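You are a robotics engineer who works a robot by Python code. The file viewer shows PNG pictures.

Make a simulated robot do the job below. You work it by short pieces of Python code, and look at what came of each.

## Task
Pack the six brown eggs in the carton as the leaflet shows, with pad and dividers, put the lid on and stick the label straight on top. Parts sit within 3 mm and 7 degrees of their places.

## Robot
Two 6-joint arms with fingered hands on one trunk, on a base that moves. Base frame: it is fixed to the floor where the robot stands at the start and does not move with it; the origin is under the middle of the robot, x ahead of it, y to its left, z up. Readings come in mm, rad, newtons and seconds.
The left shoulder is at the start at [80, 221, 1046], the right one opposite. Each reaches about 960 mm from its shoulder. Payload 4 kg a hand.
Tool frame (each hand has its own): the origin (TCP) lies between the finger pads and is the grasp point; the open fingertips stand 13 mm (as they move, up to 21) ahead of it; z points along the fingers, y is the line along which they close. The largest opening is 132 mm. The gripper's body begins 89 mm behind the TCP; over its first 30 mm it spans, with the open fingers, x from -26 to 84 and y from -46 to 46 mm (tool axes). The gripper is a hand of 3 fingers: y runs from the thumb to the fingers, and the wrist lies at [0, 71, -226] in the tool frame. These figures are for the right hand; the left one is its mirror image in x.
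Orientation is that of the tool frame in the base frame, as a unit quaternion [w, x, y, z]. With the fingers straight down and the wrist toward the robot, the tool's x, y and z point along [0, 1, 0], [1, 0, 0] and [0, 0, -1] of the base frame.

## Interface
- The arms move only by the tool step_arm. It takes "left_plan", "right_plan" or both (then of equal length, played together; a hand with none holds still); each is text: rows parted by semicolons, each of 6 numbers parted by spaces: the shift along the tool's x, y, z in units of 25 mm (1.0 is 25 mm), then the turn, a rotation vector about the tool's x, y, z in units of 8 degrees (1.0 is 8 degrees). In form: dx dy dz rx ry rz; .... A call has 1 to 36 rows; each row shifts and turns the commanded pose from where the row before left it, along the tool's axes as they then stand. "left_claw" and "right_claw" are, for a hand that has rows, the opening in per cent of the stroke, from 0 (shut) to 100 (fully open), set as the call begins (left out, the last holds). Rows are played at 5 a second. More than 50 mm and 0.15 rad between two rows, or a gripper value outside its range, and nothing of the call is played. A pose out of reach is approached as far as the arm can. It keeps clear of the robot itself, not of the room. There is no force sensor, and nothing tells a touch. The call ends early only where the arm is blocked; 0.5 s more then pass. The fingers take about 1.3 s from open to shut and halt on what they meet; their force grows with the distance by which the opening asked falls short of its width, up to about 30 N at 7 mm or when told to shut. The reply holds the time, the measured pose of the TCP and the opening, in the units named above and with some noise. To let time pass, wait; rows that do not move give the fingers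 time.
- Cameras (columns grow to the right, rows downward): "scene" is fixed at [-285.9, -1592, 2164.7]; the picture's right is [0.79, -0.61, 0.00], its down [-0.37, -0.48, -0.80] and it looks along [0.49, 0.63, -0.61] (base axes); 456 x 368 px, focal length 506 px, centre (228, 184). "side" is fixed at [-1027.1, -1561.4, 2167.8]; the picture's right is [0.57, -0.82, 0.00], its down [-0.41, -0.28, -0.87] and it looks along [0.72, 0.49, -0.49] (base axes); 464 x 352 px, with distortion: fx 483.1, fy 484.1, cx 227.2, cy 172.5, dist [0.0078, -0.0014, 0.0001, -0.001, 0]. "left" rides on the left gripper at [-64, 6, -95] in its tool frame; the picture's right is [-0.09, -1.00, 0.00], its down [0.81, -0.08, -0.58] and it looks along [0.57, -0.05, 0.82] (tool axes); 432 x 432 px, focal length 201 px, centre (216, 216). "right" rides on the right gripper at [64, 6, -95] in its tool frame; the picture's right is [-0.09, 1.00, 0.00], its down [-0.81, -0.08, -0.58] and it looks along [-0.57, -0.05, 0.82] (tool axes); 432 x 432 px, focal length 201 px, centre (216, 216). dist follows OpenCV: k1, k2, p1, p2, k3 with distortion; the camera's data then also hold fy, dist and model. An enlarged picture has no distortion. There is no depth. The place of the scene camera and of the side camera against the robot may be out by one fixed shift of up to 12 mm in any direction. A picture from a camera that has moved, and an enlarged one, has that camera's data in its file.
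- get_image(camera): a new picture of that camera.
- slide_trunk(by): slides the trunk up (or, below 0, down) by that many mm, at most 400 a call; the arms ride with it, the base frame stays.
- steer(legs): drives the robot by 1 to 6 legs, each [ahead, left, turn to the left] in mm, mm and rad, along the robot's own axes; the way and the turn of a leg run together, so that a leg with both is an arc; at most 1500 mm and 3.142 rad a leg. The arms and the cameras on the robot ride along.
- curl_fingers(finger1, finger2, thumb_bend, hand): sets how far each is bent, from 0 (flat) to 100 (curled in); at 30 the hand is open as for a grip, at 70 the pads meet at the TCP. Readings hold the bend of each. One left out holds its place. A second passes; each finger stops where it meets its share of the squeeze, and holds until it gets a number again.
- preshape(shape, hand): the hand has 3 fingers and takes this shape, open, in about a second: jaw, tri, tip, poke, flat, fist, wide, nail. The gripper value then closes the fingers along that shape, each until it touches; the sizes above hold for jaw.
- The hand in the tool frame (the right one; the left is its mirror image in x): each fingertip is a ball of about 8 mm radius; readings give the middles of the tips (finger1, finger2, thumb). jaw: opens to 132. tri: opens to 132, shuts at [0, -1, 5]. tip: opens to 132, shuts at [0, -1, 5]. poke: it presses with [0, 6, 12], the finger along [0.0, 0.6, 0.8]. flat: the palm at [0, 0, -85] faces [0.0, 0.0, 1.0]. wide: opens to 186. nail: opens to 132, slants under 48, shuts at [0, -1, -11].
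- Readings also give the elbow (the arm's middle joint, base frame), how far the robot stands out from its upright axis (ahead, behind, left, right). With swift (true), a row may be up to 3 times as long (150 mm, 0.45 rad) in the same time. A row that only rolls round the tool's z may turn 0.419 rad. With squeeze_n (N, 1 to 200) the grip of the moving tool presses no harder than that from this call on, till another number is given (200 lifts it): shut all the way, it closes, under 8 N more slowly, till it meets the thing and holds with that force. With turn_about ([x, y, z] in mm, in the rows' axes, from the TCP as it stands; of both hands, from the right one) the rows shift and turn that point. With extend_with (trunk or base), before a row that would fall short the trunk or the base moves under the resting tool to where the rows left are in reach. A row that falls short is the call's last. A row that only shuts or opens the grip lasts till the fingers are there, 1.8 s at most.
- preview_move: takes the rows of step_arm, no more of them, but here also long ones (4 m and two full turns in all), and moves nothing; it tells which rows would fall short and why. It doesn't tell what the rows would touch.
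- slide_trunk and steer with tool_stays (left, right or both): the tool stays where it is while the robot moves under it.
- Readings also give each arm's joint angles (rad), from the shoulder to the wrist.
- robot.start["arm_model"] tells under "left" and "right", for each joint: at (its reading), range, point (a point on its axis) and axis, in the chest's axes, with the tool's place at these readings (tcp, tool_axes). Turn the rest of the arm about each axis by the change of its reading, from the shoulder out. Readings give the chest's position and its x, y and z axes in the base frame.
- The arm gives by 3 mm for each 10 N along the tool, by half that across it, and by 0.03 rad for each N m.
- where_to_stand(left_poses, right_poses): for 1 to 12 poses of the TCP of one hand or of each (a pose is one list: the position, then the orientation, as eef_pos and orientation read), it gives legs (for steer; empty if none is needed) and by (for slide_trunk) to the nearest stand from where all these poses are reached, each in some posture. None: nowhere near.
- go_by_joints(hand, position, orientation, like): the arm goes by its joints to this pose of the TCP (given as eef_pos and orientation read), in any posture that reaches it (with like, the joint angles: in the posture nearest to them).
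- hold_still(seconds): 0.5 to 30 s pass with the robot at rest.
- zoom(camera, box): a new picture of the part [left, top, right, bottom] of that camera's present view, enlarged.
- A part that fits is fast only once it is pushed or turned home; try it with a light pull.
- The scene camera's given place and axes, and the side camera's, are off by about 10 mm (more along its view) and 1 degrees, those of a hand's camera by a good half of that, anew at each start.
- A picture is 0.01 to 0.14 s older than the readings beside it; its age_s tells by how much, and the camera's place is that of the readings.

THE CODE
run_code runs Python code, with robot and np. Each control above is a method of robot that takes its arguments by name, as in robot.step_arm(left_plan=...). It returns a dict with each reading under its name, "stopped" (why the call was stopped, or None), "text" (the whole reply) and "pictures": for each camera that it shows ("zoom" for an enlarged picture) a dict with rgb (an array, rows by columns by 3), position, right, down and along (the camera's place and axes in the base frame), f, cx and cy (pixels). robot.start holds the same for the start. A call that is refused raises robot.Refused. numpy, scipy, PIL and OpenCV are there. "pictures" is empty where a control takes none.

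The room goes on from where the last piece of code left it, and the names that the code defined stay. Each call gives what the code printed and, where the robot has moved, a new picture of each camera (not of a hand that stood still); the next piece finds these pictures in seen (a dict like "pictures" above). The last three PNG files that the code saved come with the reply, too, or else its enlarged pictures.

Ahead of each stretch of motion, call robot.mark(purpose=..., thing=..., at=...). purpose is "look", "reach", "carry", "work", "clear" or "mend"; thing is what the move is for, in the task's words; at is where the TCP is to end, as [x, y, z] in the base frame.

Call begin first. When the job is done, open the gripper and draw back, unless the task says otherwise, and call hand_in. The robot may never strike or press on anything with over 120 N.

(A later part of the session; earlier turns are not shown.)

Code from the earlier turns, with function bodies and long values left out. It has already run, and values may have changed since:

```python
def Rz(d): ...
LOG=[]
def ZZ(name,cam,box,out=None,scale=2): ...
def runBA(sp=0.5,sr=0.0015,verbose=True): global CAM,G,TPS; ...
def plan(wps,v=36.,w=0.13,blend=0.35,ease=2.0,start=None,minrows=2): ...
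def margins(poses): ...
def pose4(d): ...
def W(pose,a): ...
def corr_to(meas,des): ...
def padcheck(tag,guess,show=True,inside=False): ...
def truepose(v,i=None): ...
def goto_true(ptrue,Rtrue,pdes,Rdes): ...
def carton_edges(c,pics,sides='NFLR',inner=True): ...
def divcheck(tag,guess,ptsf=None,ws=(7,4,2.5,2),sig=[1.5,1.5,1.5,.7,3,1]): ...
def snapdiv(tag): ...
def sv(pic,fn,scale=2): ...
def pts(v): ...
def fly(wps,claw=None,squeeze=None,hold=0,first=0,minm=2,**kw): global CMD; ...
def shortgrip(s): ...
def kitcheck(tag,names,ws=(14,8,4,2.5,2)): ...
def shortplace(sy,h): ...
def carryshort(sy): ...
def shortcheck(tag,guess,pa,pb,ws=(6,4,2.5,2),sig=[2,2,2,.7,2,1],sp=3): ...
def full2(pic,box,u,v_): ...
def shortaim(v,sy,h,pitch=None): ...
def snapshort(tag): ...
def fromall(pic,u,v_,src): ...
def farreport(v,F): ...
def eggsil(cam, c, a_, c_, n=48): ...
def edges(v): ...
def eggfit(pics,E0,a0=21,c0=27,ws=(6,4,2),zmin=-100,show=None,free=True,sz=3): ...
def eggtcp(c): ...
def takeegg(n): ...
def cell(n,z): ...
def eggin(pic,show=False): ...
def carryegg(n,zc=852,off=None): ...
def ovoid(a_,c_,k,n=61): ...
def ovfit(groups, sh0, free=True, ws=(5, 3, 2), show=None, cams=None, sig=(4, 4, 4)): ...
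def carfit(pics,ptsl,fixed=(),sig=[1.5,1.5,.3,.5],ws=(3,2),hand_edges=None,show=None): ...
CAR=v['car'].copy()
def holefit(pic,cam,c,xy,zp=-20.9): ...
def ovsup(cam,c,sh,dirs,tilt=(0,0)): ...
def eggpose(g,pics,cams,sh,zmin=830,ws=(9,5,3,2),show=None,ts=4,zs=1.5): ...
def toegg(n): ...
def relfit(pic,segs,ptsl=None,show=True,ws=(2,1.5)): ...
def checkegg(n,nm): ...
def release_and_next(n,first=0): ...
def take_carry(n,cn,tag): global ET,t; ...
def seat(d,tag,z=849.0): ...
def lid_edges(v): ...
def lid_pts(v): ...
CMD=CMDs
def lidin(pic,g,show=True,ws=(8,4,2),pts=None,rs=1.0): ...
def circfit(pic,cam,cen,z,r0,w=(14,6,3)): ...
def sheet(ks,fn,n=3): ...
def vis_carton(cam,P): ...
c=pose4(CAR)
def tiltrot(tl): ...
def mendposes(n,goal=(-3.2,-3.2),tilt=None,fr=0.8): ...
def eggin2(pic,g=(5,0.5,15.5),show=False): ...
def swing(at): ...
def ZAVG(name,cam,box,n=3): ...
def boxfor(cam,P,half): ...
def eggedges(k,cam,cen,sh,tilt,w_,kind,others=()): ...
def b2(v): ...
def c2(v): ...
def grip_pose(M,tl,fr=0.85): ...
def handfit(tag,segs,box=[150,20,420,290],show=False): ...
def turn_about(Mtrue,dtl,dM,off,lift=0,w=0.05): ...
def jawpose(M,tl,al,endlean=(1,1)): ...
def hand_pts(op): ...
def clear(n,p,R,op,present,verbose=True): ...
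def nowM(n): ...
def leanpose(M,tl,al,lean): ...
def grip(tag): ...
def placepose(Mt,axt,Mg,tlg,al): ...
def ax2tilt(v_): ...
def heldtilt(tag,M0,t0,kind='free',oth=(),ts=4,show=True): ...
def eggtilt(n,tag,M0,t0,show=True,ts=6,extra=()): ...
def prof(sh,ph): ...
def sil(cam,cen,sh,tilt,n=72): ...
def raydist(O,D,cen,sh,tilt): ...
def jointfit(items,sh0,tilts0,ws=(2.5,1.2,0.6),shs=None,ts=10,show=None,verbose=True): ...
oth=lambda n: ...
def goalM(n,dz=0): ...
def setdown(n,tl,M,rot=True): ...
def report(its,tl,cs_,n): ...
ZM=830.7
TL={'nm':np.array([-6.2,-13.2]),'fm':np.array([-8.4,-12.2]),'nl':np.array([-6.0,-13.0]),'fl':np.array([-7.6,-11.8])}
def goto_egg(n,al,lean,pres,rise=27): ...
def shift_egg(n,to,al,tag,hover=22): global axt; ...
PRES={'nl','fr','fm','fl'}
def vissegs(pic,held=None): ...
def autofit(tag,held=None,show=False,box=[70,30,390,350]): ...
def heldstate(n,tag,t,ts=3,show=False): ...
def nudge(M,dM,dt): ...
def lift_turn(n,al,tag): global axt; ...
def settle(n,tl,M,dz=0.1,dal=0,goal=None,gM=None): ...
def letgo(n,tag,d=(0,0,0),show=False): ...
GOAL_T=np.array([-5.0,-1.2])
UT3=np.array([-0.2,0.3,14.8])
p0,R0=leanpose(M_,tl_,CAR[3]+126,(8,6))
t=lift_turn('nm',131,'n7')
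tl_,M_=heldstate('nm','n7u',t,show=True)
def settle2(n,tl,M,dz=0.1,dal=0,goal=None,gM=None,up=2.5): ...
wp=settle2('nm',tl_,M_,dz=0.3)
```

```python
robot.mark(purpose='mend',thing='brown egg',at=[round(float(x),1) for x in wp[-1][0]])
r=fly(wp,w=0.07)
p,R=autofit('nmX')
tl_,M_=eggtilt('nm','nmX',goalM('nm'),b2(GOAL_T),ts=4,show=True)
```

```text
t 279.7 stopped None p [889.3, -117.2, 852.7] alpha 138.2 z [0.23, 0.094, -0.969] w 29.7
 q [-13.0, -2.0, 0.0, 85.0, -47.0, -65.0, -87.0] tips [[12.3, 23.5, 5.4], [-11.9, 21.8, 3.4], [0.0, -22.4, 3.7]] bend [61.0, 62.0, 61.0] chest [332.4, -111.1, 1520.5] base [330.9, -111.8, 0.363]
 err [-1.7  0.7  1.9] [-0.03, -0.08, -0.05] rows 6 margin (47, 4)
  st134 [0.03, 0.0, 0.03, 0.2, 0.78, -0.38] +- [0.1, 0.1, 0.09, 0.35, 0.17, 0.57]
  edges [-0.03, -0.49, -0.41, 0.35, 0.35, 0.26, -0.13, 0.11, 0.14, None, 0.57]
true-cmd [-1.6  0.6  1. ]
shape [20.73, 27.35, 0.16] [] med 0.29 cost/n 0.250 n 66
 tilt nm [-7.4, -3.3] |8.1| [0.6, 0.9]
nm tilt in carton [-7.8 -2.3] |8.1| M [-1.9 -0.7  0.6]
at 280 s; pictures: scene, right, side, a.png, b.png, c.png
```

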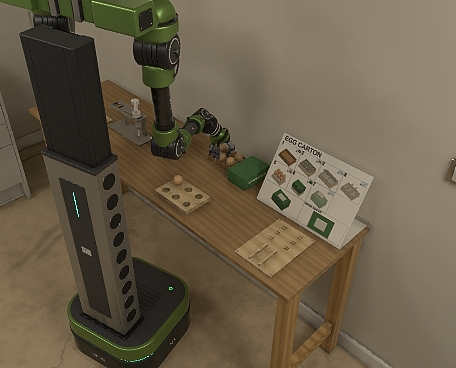

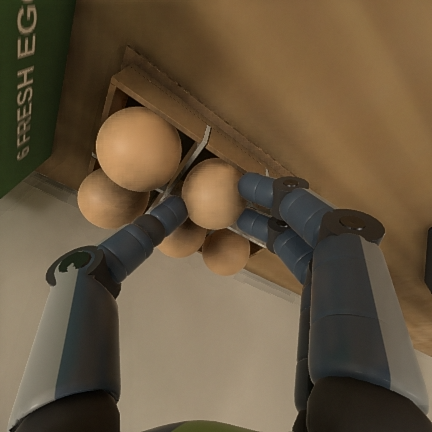

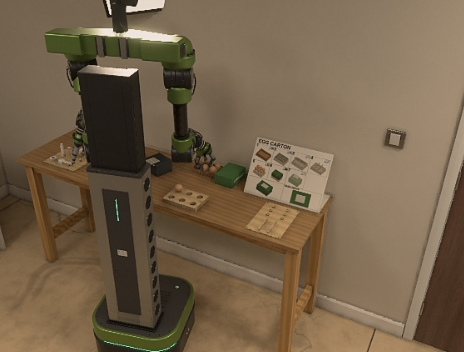

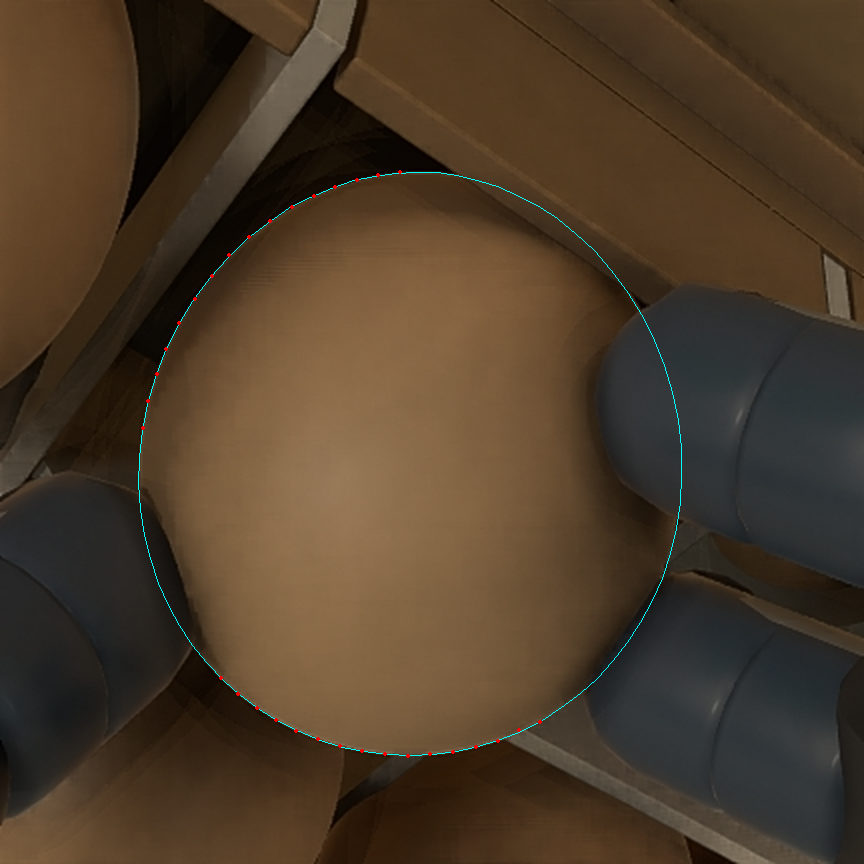

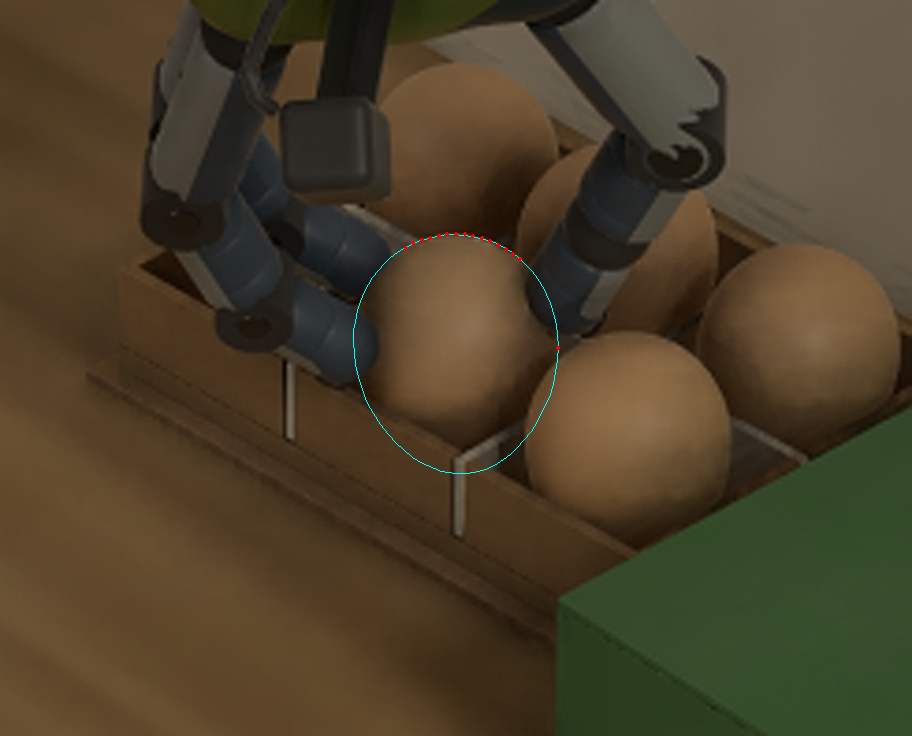

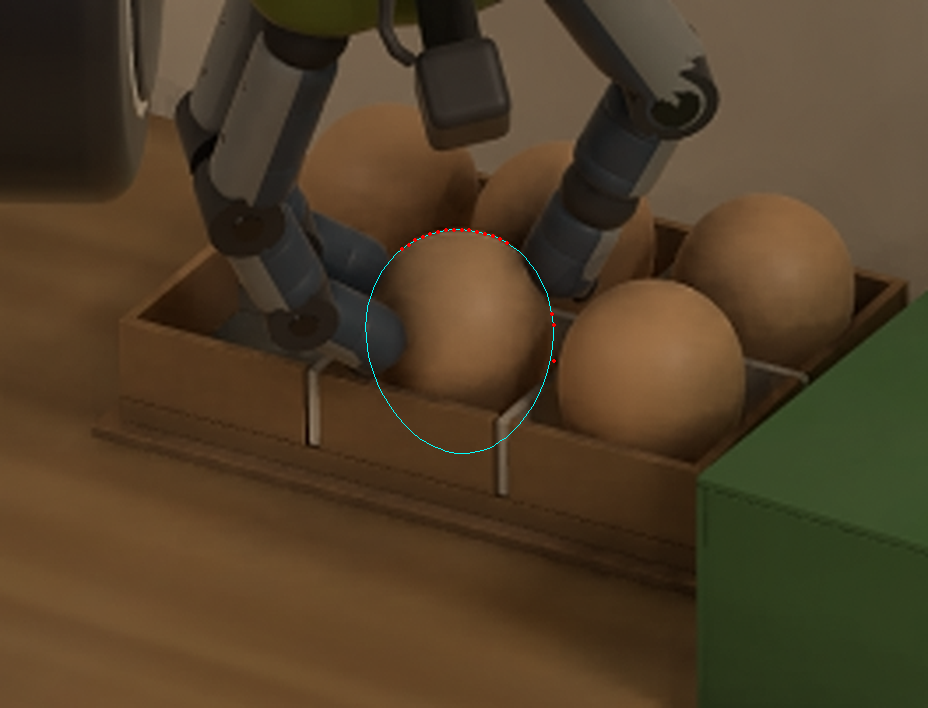

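```python
M=M_.copy(); off=TPS[len(LOG)-1][0]-CMD[0]; Mc=M-off; c0,R0=CMD[0].copy(),CMD[1].copy()
Q=tiltrot(b2(np.array([2.5,0.8])))
pe=Mc+Q@(c0-Mc)+c[1]@np.array([-.3,0,0])+[0,0,4.5]
robot.mark(purpose='mend',thing='brown egg',at=[round(float(x),1) for x in pe])
r=fly([(c0+[0,0,4],R0,3),(pe,Q@R0,3)],w=0.07,ease=1.0)
p,R=autofit('nmY')
tl_,M_=eggtilt('nm','nmY',goalM('nm',3),b2(GOAL_T),ts=4,show=True)
```

```text
t 280.8 stopped None p [889.9, -116.2, 854.3] alpha 138.3 z [0.192, 0.076, -0.978] w 29.7
 q [-12.0, -1.0, 0.0, 85.0, -45.0, -67.0, -90.0] tips [[12.3, 23.5, 5.4], [-11.9, 21.8, 3.4], [0.0, -22.4, 3.7]] bend [61.0, 62.0, 61.0] chest [332.9, -110.5, 1519.8] base [330.9, -111.8, 0.363]
 err [-1.6  1.3 -1.1] [0.11, -0.24, -0.2] rows 3 margin (49, 4)
  st135 [-0.03, 0.01, 0.12, 0.24, 0.4, 0.34] +- [0.1, 0.1, 0.1, 0.19, 0.13, 0.33]
  edges [-0.12, -0.61, 0.79, 0.34, 0.28, 0.28, 0.24, -0.04, -0.09, 0.23, None, -0.02]
true-cmd [-1.6  0.1 -0.8]
shape [20.73, 27.35, 0.16] [] med 0.31 cost/n 0.301 n 71
 tilt nm [-4.1, -1.1] |4.2| [0.4, 0.6]
nm tilt in carton [-4.2 -0.5] |4.2| M [-2.3 -1.6  2.7]
at 281 s; pictures: scene, side, a.png, b.png, c.png
```

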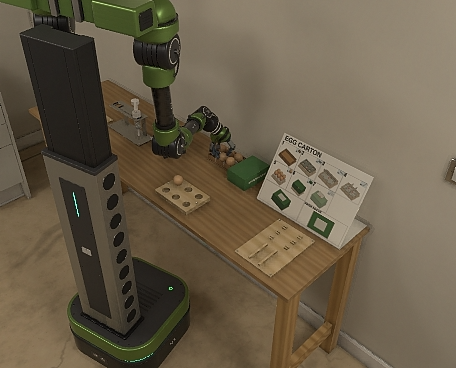

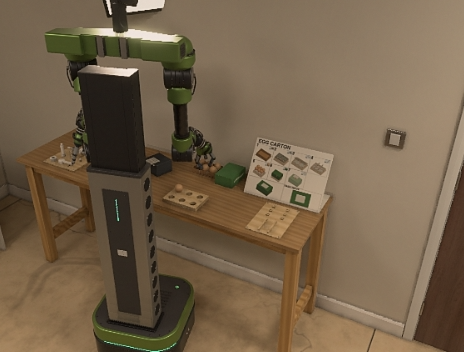

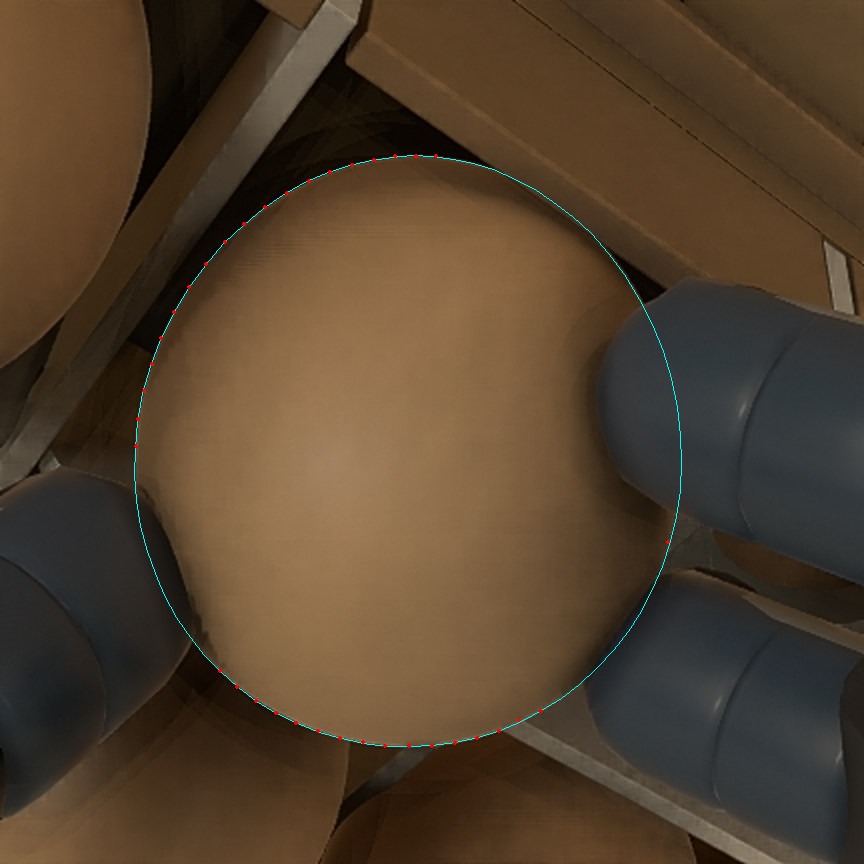

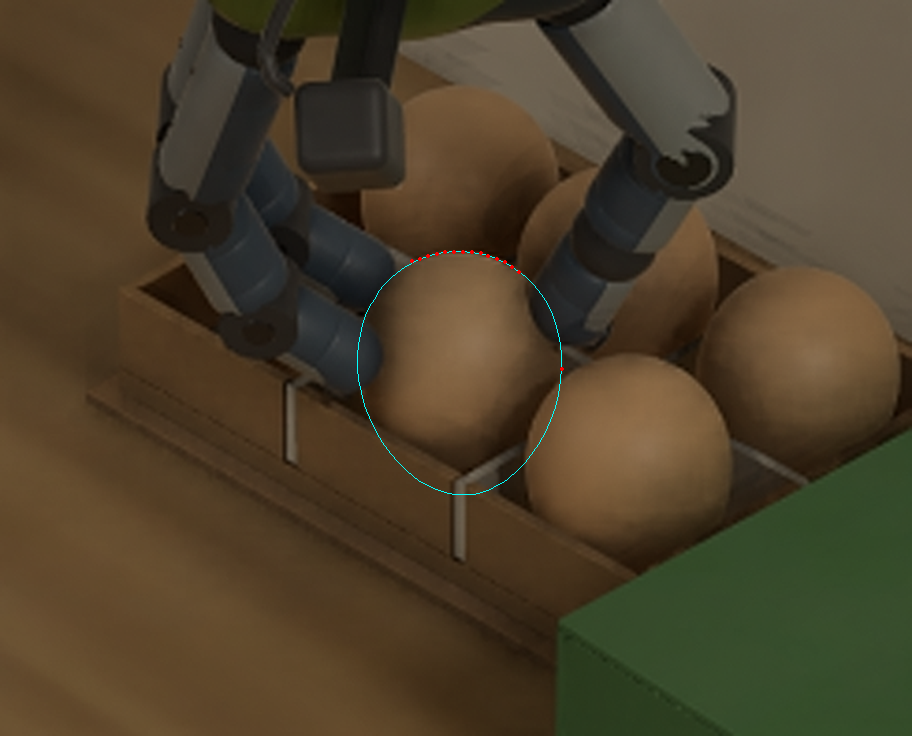

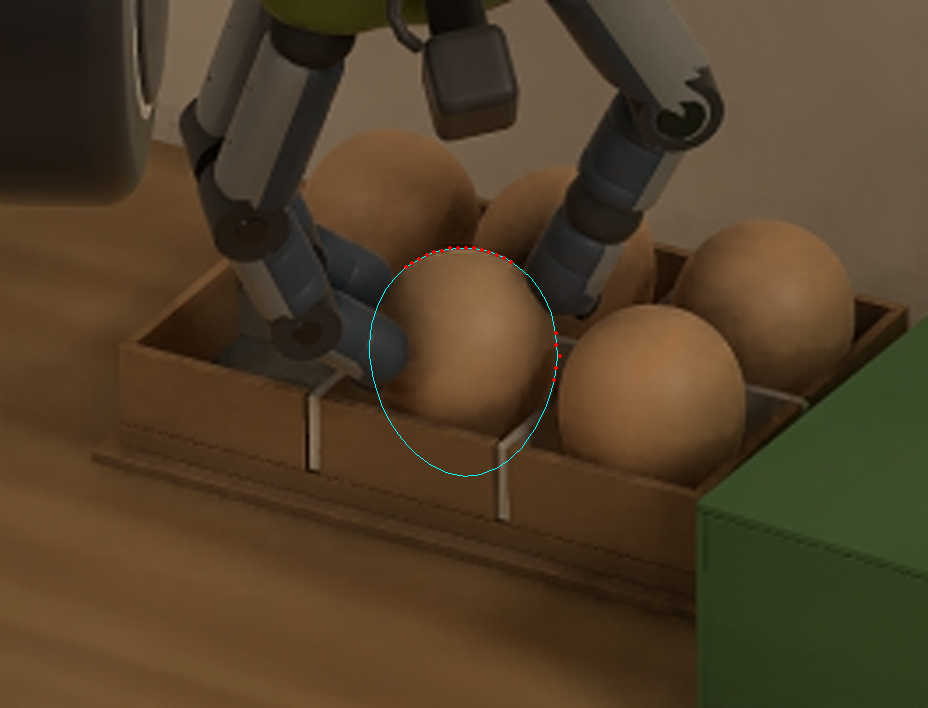

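```python
pe=CMD[0]+c[1]@np.array([-.35,.45,0])+[0,0,-2.9]
robot.mark(purpose='mend',thing='brown egg',at=[round(float(x),1) for x in pe])
r=fly([(pe,CMD[1],2)],ease=1.0)
p,R=autofit('nmZ')
tl_,M_=eggtilt('nm','nmZ',goalM('nm',0),b2(GOAL_T),ts=4,show=False)
```

```text
t 281.7 stopped None p [890.6, -116.4, 852.7] alpha 138.3 z [0.192, 0.076, -0.978] w 29.7
 q [-12.0, -1.0, 0.0, 84.0, -45.0, -67.0, -89.0] tips [[12.3, 23.5, 5.4], [-11.9, 21.8, 3.4], [0.0, -22.4, 3.7]] bend [61.0, 62.0, 61.0] chest [332.8, -110.5, 1519.8] base [330.9, -111.8, 0.363]
 err [-0.5  0.7  0.2] [0.11, -0.24, -0.2] rows 3 margin (49, 4)
  st136 [0.01, 0.02, 0.16, -0.7, 0.87, -0.34] +- [0.1, 0.1, 0.1, 0.16, 0.12, 0.26]
  edges [-0.02, -0.42, -0.24, 0.31, 0.35, 0.31, 0.21, -0.18, 0.21, 0.1, 0.22, 0.14]
true-cmd [-0.9  0.3  0.3]
shape [20.73, 27.35, 0.16] [] med 0.28 cost/n 0.225 n 68
 tilt nm [-4.5, -0.8] |4.6| [0.4, 0.6]
nm tilt in carton [-4.6 -0.1] |4.6| M [-2.  -1.1  1. ]
at 282 s; pictures: scene, side, 901_zoom.png, 902_zoom.png, 903_zoom.png
```

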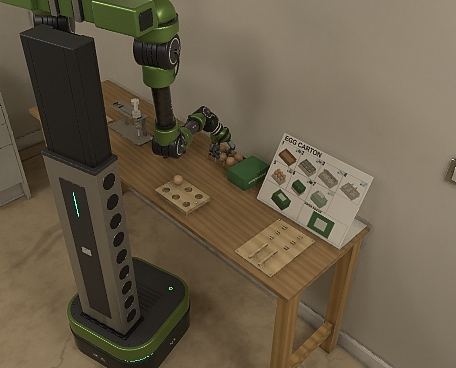

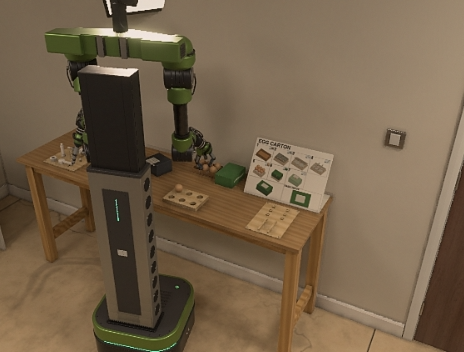

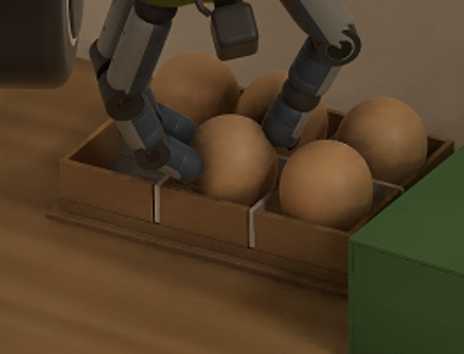

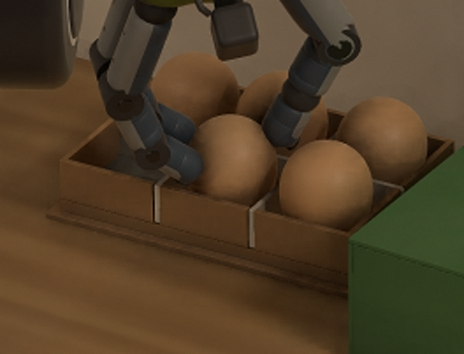

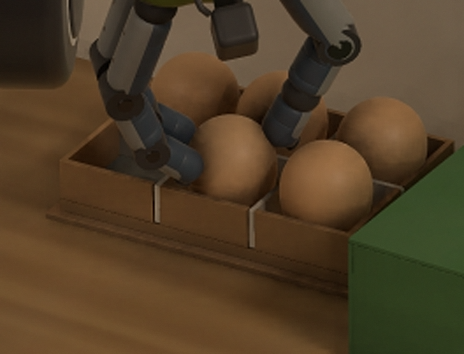

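```python
robot.mark(purpose='clear',thing='brown egg',at=[round(float(x),1) for x in CMD[0]])
TL['nm'],Mn=letgo('nm','nmF',d=(-0.7,0,0.2),show=True)
```

```text
t 282.6 stopped None p [890.2, -116.3, 852.6] alpha 138.3 z [0.192, 0.076, -0.978] w 29.8
 q [-12.0, -1.0, 0.0, 84.0, -45.0, -67.0, -89.0] tips [[11.8, 23.1, 4.3], [-12.3, 22.7, 5.0], [0.0, -22.4, 3.7]] bend [61.0, 62.0, 62.0] chest [332.6, -110.5, 1519.8] base [330.9, -111.8, 0.363]
 err [-0.2  0.9 -0.1] [0.11, -0.24, -0.2] rows 2 margin (49, 4)
t 284.0 stopped None p [889.8, -115.8, 851.5] alpha 138.4 z [0.191, 0.076, -0.979] w 39.0
 q [-12.0, -1.0, 0.0, 84.0, -45.0, -67.0, -89.0] tips [[12.7, 26.6, 5.4], [-12.3, 27.3, 5.2], [0.0, -29.2, 5.2]] bend [58.0, 58.0, 58.0] chest [332.8, -110.5, 1519.8] base [330.9, -111.8, 0.363]
 err [-0.6  1.4 -1.2] [0.05, -0.13, -0.1] rows 2 margin (49, 4)
  st138 [0.05, -0.01, -0.09, -0.13, -0.29, 0.79] +- [0.11, 0.1, 0.13, 0.17, 0.15, 0.27]
  edges [-0.04, -0.4, -0.13, 0.5, 0.55, -1.16, -0.5, 0.99, 0.4, -0.01, -0.05]
true-cmd [-0.8 -0.2  0.3]
shape [20.73, 27.35, 0.16] [] med 0.36 cost/n 0.422 n 106
 tilt nm [-5.8, -0.3] |5.8| [0.4, 0.5]
nm tilt in carton [-5.8  0.5] |5.8| M [-2.7 -2.1  1.7]
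at 284 s; pictures: scene, right, side, a.png, b.png, c.png
```

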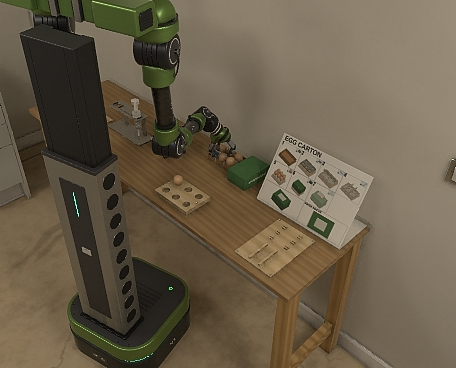

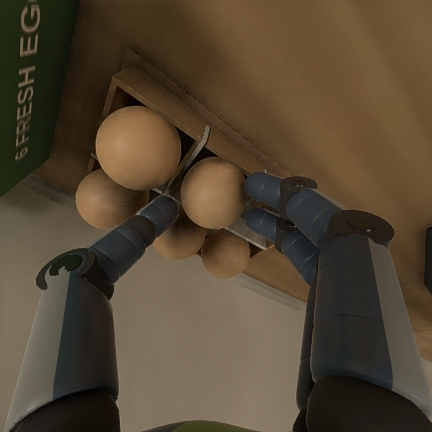

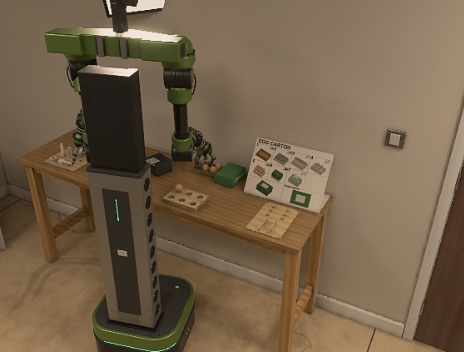

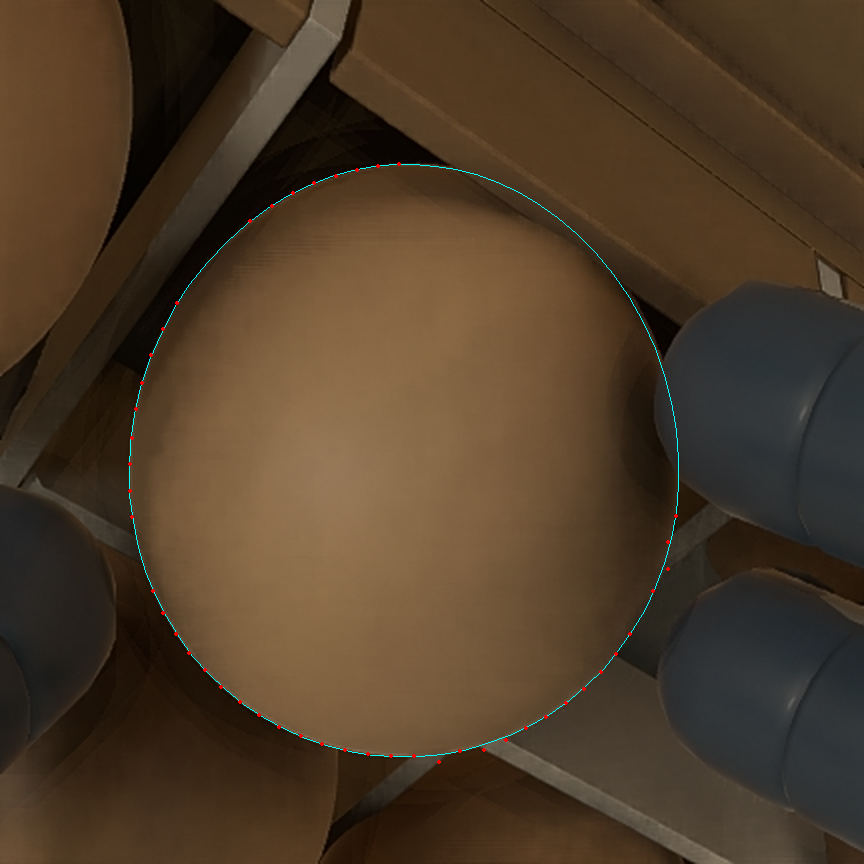

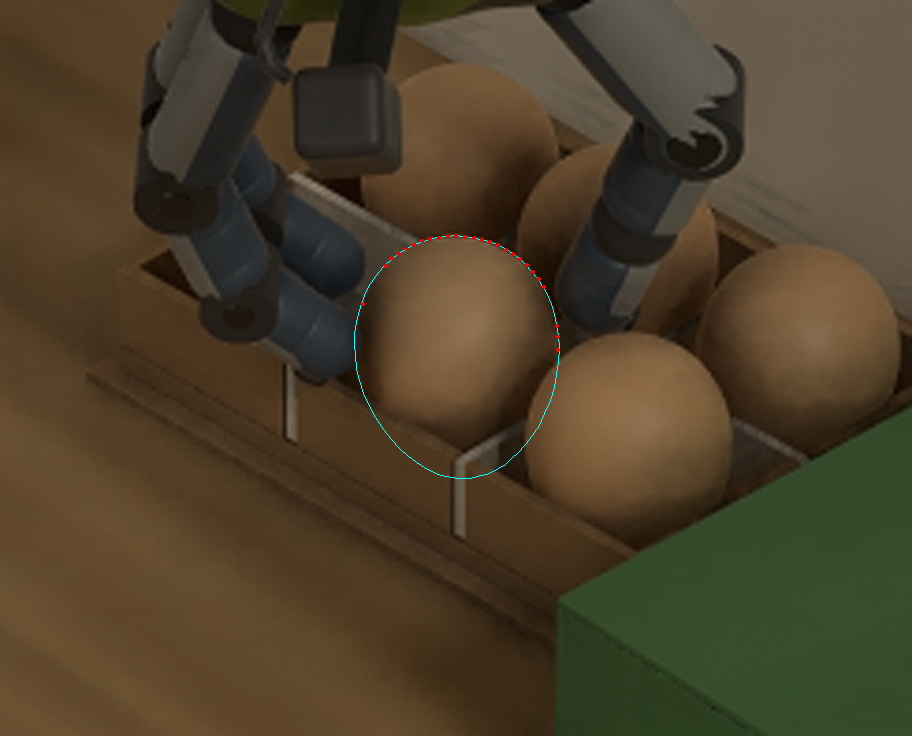

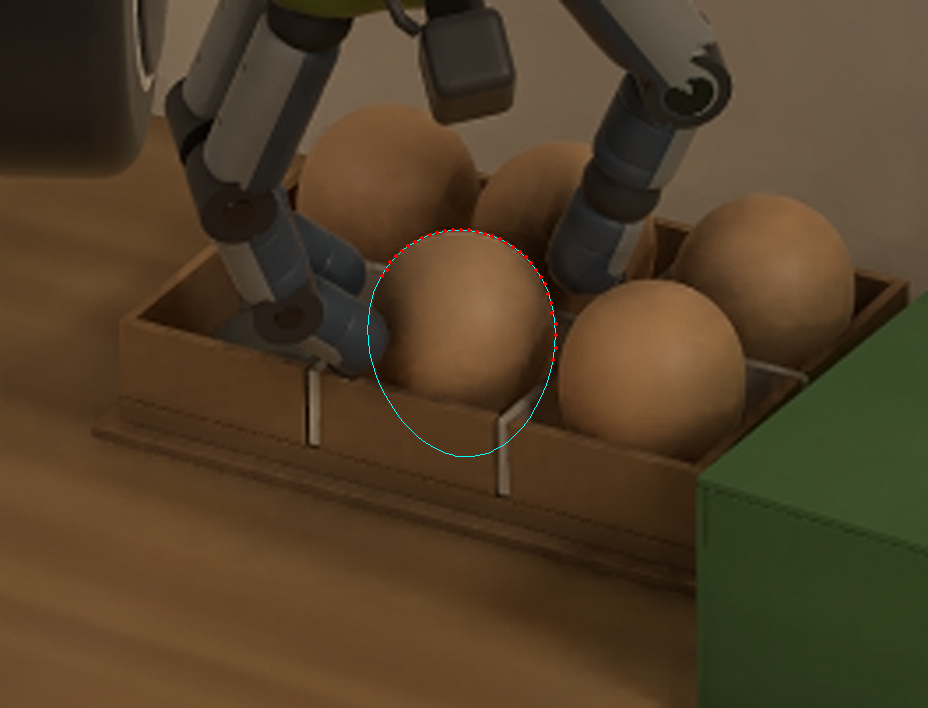

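```python
print(PRES)
t_fl,M_fl=eggtilt('fl','flA',nowM('fl'),TL['fl'],ts=4,show=False)
for al in (125,130,135,139):
  for lean in ((-7,-10),(-8,-10),(-8,-7)):
    p0,R0=leanpose(nowM('fl'),TL['fl'],CAR[3]+al,lean); print(al,lean,p0); clear('fl',p0,R0,40,['fm','nm','fr','nr'])
    ax_=R0.T@tiltrot(TL['fl'])[:,2]; Mt=UT3-4.2*ax_
    p1,R1=placepose(Mt,ax_,goalM('fl',0),b2(GOAL_T),CAR[3]+al); print('   end lean',c2(ax2tilt(-R1[:,2]))); clear('fl',p1,R1,39,['fm','nm','fr','nr'])
```

```text
{'fl', 'nr', 'fr', 'fm', 'nm'}
shape [20.73, 27.35, 0.16] [] med 0.45 cost/n 0.550 n 103
 tilt fl [-5.5, -13.4] |14.5| [1.3, 1.9]
fl tilt in carton [ -7.2 -12.6] |14.5| M [-2.4 -3.5  0.4]
125 (-7, -10) [933.1 -66.6 848.7]
    {'f1': (np.float64(37.3), 'nm'), 'rim': (np.float64(4.4), 'th'), 'm': (np.float64(52.7), 'nm'), 'f2': (np.float64(48.6), 'fm'), 'th': (np.float64(-0.9), 'fm'), 'wall': (np.float64(24.8), '')}
   end lean [-2.9 -0.5]
    {'f1': (np.float64(40.3), 'nm'), 'rim': (np.float64(5.2), 'f1'), 'm': (np.float64(59.9), 'nm'), 'f2': (np.float64(51.2), 'fm'), 'th': (np.float64(3.4), 'fm'), 'wall': (np.float64(21.4), '')}
125 (-8, -10) [932.8 -66.6 848.7]
    {'f1': (np.float64(37.3), 'nm'), 'rim': (np.float64(4.7), 'th'), 'm': (np.float64(52.4), 'nm'), 'f2': (np.float64(48.6), 'fm'), 'th': (np.float64(-1.0), 'fm'), 'wall': (np.float64(25.8), '')}
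   end lean [-3.9 -0.5]
    {'f1': (np.float64(40.2), 'nm'), 'rim': (np.float64(4.8), 'f1'), 'm': (np.float64(59.5), 'nm'), 'f2': (np.float64(51.2), 'fm'), 'th': (np.float64(3.4), 'fm'), 'wall': (np.float64(22.4), '')}
125 (-8, -7) [932.7 -65.9 848.8]
    {'f1': (np.float64(37.7), 'nm'), 'rim': (np.float64(4.2), 'f1'), 'm': (np.float64(53.8), 'nm'), 'f2': (np.float64(49.0), 'fm'), 'th': (np.float64(-0.2), 'fm'), 'wall': (np.float64(26.0), '')}
   end lean [-3.9  2.5]
    {'f1': (np.float64(40.7), 'nm'), 'rim': (np.float64(4.0), 'f1'), 'm': (np.float64(60.9), 'nm'), 'f2': (np.float64(51.5), 'fm'), 'th': (np.float64(4.2), 'fm'), 'wall': (np.float64(22.7), '')}
130 (-7, -10) [933.1 -66.6 848.7]
    {'f1': (np.float64(34.7), 'nm'), 'rim': (np.float64(4.6), 'th'), 'm': (np.float64(49.3), 'nm'), 'f2': (np.float64(48.2), 'fm'), 'th': (np.float64(1.7), 'fm'), 'wall': (np.float64(21.1), '')}
   end lean [-2.9 -0.5]
    {'f1': (np.float64(37.7), 'nm'), 'rim': (np.float64(5.5), 'f1'), 'm': (np.float64(56.7), 'nm'), 'f2': (np.float64(50.8), 'fm'), 'th': (np.float64(5.7), 'fm'), 'wall': (np.float64(17.7), '')}
130 (-8, -10) [932.8 -66.6 848.7]
    {'f1': (np.float64(34.6), 'nm'), 'rim': (np.float64(4.9), 'f1'), 'm': (np.float64(49.0), 'nm'), 'f2': (np.float64(48.2), 'fm'), 'th': (np.float64(1.6), 'fm'), 'wall': (np.float64(22.1), '')}
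   end lean [-3.9 -0.5]
    {'f1': (np.float64(37.7), 'nm'), 'rim': (np.float64(5.1), 'f1'), 'm': (np.float64(56.3), 'nm'), 'f2': (np.float64(50.8), 'fm'), 'th': (np.float64(5.6), 'fm'), 'wall': (np.float64(18.7), '')}
130 (-8, -7) [932.7 -65.8 848.8]
    {'f1': (np.float64(35.1), 'nm'), 'rim': (np.float64(4.3), 'f1'), 'm': (np.float64(50.4), 'nm'), 'f2': (np.float64(48.7), 'fm'), 'th': (np.float64(2.3), 'fm'), 'wall': (np.float64(22.3), '')}
   end lean [-3.9  2.5]
    {'f1': (np.float64(38.1), 'nm'), 'rim': (np.float64(4.0), 'f2'), 'm': (np.float64(57.7), 'nm'), 'f2': (np.float64(51.2), 'fm'), 'th': (np.float64(6.4), 'fm'), 'wall': (np.float64(18.9), '')}
135 (-7, -10) [933.1 -66.6 848.7]
    {'f1': (np.float64(32.0), 'nm'), 'rim': (np.float64(5.0), 'th'), 'm': (np.float64(45.8), 'nm'), 'f2': (np.float64(47.7), 'fm'), 'th': (np.float64(4.2), 'fm'), 'wall': (np.float64(17.7), '')}
   end lean [-2.9 -0.5]
    {'f1': (np.float64(35.1), 'nm'), 'rim': (np.float64(5.4), 'f2'), 'm': (np.float64(53.4), 'nm'), 'f2': (np.float64(50.3), 'fm'), 'th': (np.float64(8.0), 'fm'), 'wall': (np.float64(14.2), '')}
135 (-8, -10) [932.9 -66.6 848.7]
    {'f1': (np.float64(32.0), 'nm'), 'rim': (np.float64(4.9), 'f1'), 'm': (np.float64(45.5), 'nm'), 'f2': (np.float64(47.7), 'fm'), 'th': (np.float64(4.1), 'fm'), 'wall': (np.float64(18.7), '')}
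   end lean [-3.9 -0.5]
    {'f1': (np.float64(35.0), 'nm'), 'rim': (np.float64(5.2), 'f2'), 'm': (np.float64(53.0), 'nm'), 'f2': (np.float64(50.3), 'fm'), 'th': (np.float64(8.0), 'fm'), 'wall': (np.float64(15.2), '')}
135 (-8, -7) [932.8 -65.8 848.8]
    {'f1': (np.float64(32.4), 'nm'), 'rim': (np.float64(4.5), 'f1'), 'm': (np.float64(46.9), 'nm'), 'f2': (np.float64(48.2), 'fm'), 'th': (np.float64(4.7), 'fm'), 'wall': (np.float64(18.8), '')}
   end lean [-3.9  2.5]
    {'f1': (np.float64(35.5), 'nm'), 'rim': (np.float64(3.8), 'f2'), 'm': (np.float64(54.5), 'nm'), 'f2': (np.float64(50.6), 'fm'), 'th': (np.float64(8.7), 'fm'), 'wall': (np.float64(15.4), '')}
139 (-7, -10) [933.1 -66.6 848.7]
    {'f1': (np.float64(29.9), 'nm'), 'rim': (np.float64(5.3), 'f1'), 'm': (np.float64(43.0), 'nm'), 'f2': (np.float64(47.2), 'fm'), 'th': (np.float64(6.2), 'fm'), 'wall': (np.float64(15.1), '')}
   end lean [-2.9 -0.5]
    {'f1': (np.float64(33.0), 'nm'), 'rim': (np.float64(5.3), 'f2'), 'm': (np.float64(50.7), 'nm'), 'f2': (np.float64(49.8), 'fm'), 'th': (np.float64(9.9), 'fm'), 'wall': (np.float64(11.6), '')}
139 (-8, -10) [932.9 -66.6 848.7]
    {'f1': (np.float64(29.9), 'nm'), 'rim': (np.float64(4.9), 'f1'), 'm': (np.float64(42.6), 'nm'), 'f2': (np.float64(47.2), 'fm'), 'th': (np.float64(6.1), 'fm'), 'wall': (np.float64(16.1), '')}
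   end lean [-3.9 -0.5]
    {'f1': (np.float64(33.0), 'nm'), 'rim': (np.float64(5.1), 'f2'), 'm': (np.float64(50.3), 'nm'), 'f2': (np.float64(49.8), 'fm'), 'th': (np.float64(9.9), 'fm'), 'wall': (np.float64(12.7), '')}
139 (-8, -7) [932.8 -65.8 848.8]
    {'f1': (np.float64(30.3), 'nm'), 'rim': (np.float64(4.5), 'f1'), 'm': (np.float64(44.1), 'nm'), 'f2': (np.float64(47.6), 'fm'), 'th': (np.float64(6.8), 'fm'), 'wall': (np.float64(16.3), '')}
   end lean [-3.9  2.5]
    {'f1': (np.float64(33.5), 'nm'), 'rim': (np.float64(3.7), 'f2'), 'm': (np.float64(51.8), 'nm'), 'f2': (np.float64(50.1), 'fm'), 'th': (np.float64(10.6), 'fm'), 'wall': (np.float64(12.9), '')}
at 284 s; pictures: 928_zoom.png, 929_zoom.png, 930_zoom.png
```

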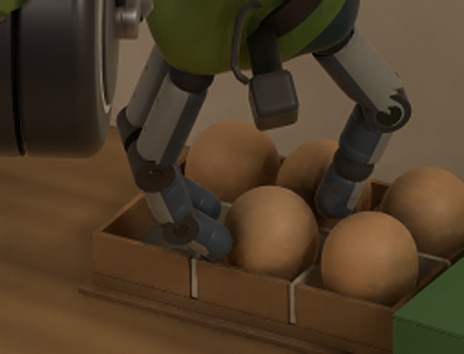

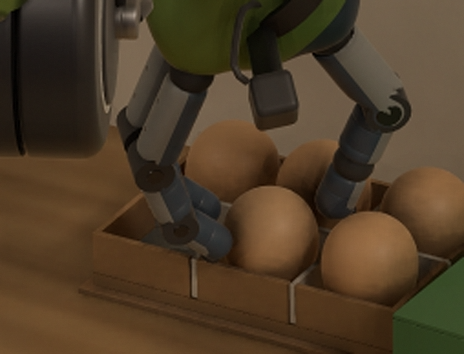

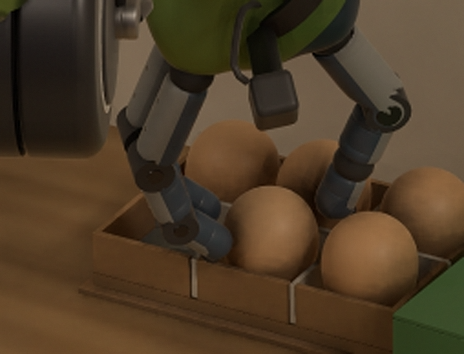

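```python
t=goto_egg('fl',137,(-8,-10),['fm','nm','fr','nr'])
print(t, UT3)
```

```text
{'f1': (np.float64(30.9), 'nm'), 'rim': (np.float64(4.9), 'f1'), 'm': (np.float64(44.1), 'nm'), 'f2': (np.float64(47.5), 'fm'), 'th': (np.float64(5.1), 'fm'), 'wall': (np.float64(17.4), '')}
t 286.6 stopped None p [932.1, -65.5, 847.1] alpha 144.6 z [0.115, 0.189, -0.975] w 39.3
 q [-11.0, 8.0, 0.0, 74.0, -36.0, -60.0, -96.0] tips [[11.4, 28.0, 5.4], [-11.5, 27.5, 5.8], [0.0, -29.2, 5.2]] bend [58.0, 58.0, 58.0] chest [333.1, -110.3, 1519.8] base [330.9, -111.8, 0.363]
 err [-0.8  1.1 -1.6] [-0.04, -0.03, -0.15] rows 11 margin (46, 4)
a,c [21.0, 23.1] n 45 med 0.18382572543529588
egg in tool [-0.1 -1.1 15.6]
[-0.1 -1.1 15.6] [-0.2  0.3 14.8]
at 287 s; pictures: scene, right, side, a.png
```

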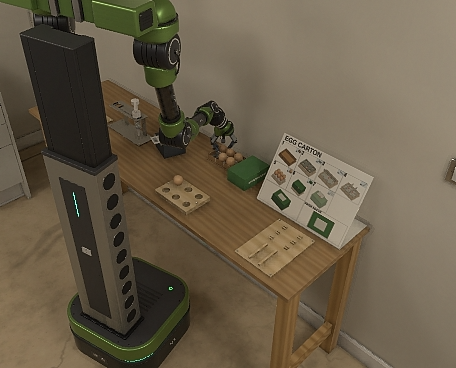

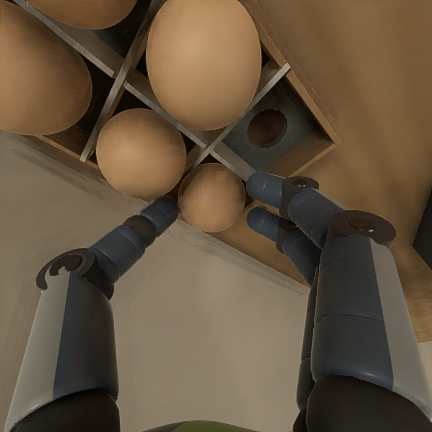

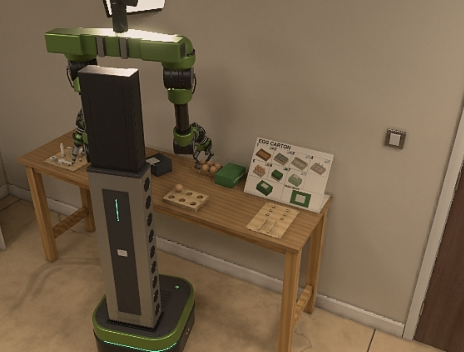

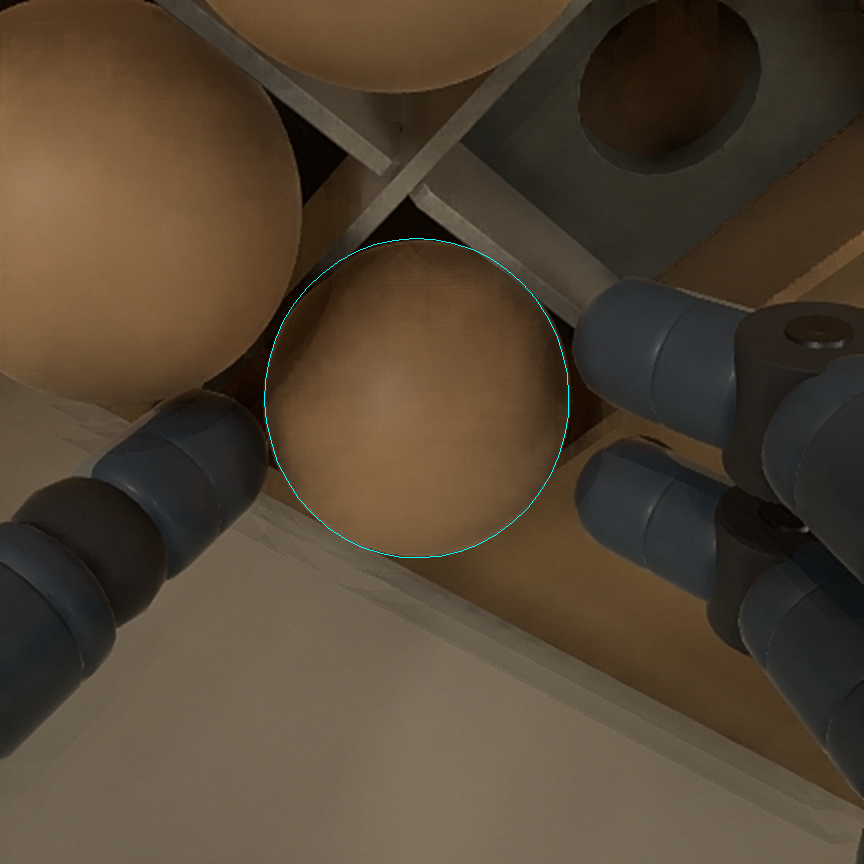

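```python
r=fly([(CMD[0]+CMD[1]@np.array([0,-1.3,0.3]),CMD[1],2)],claw=0,squeeze=6,ease=1.0)
ZZ('flp','right',[120,110,310,300]); t=eggin2('flp',g=UT3); print(r['right_gripper_width'])
assert 27<r['right_gripper_width']<35
n='fl'; axt=CMD[1].T@tiltrot(TL[n])[:,2]; Mt=t-4.2*axt; PRES.discard(n)
aw=c[1]@np.array([.8,.8,0])
p1,R1=placepose(Mt,axt,goalM(n,4.5)+aw,b2(GOAL_T),CAR[3]+136); print('end lean',c2(ax2tilt(-R1[:,2]))); clear(n,p1,R1,31,list(PRES))
robot.mark(purpose='mend',thing='brown egg',at=[round(float(x),1) for x in p1])
r=fly([(CMD[0]+[0,0,4.5]+aw,CMD[1],4),(p1,R1,4)],w=0.08)
ZZ('fll','right',[120,110,310,300]); t=eggin2('fll',g=t)
autofit('flw',t)
tl_,M_=heldstate('fl','flH',t,show=True)
```

```text
t 287.8 stopped None p [931.6, -65.8, 847.8] alpha 144.6 z [0.115, 0.189, -0.975] w 33.6
 q [-10.0, 8.0, 0.0, 74.0, -36.0, -60.0, -96.0] tips [[12.6, 24.4, 5.6], [-12.9, 21.4, 4.7], [0.0, -25.1, 3.8]] bend [61.0, 61.0, 60.0] chest [333.1, -110.3, 1519.8] base [330.9, -111.8, 0.363]
 err [-2.4  1.5 -0.5] [-0.04, -0.03, -0.15] rows 2 margin (56, 4)
a,c [21.0, 23.1] n 42 med 0.15599681785075203
egg in tool [-0.3 -0.4 15.5]
33.6
end lean [-3.9 -0.5]
    {'f1': (np.float64(34.9), 'nm'), 'rim': (np.float64(9.6), 'f1'), 'm': (np.float64(53.7), 'nm'), 'f2': (np.float64(49.0), 'fm'), 'th': (np.float64(12.2), 'fm'), 'wall': (np.float64(17.3), '')}
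t 289.6 stopped None p [931.8, -60.8, 853.9] alpha 143.6 z [0.064, 0.015, -0.998] w 31.6
 q [-15.0, 14.0, 0.0, 68.0, -42.0, -69.0, -96.0] tips [[12.6, 24.4, 5.6], [-12.9, 21.4, 4.7], [0.0, -25.1, 3.8]] bend [61.0, 62.0, 60.0] chest [333.2, -110.3, 1519.8] base [330.9, -111.8, 0.363]
 err [-1.5  0.3 -0.9] [-0.21, 0.09, 0.01] rows 6 margin (46, 4)
a,c [21.0, 23.1] n 40 med 0.052954026289422314
egg in tool [ 0.9 -0.1 14.6]
  st141 [0.04, 0.01, 0.01, -0.22, 1.09, -0.13] +- [0.1, 0.1, 0.08, 0.09, 0.2, 0.18]
  edges [0.03, 0.02, -0.23, 0.13, 0.14, -0.54, 0.13, 0.05, 0.06, -0.07]
true-cmd [-1.1  0.6  0.3]
shape [20.73, 27.35, 0.16] [] med 0.36 cost/n 0.326 n 90
 tilt fl [-7.3, -7.7] |10.6| [0.6, 0.6]
fl tilt in carton [-8.2 -6.7] |10.6| M [-2.7 -0.1  6.4]
at 290 s; pictures: scene, right, side, a.png, b.png, c.png
```

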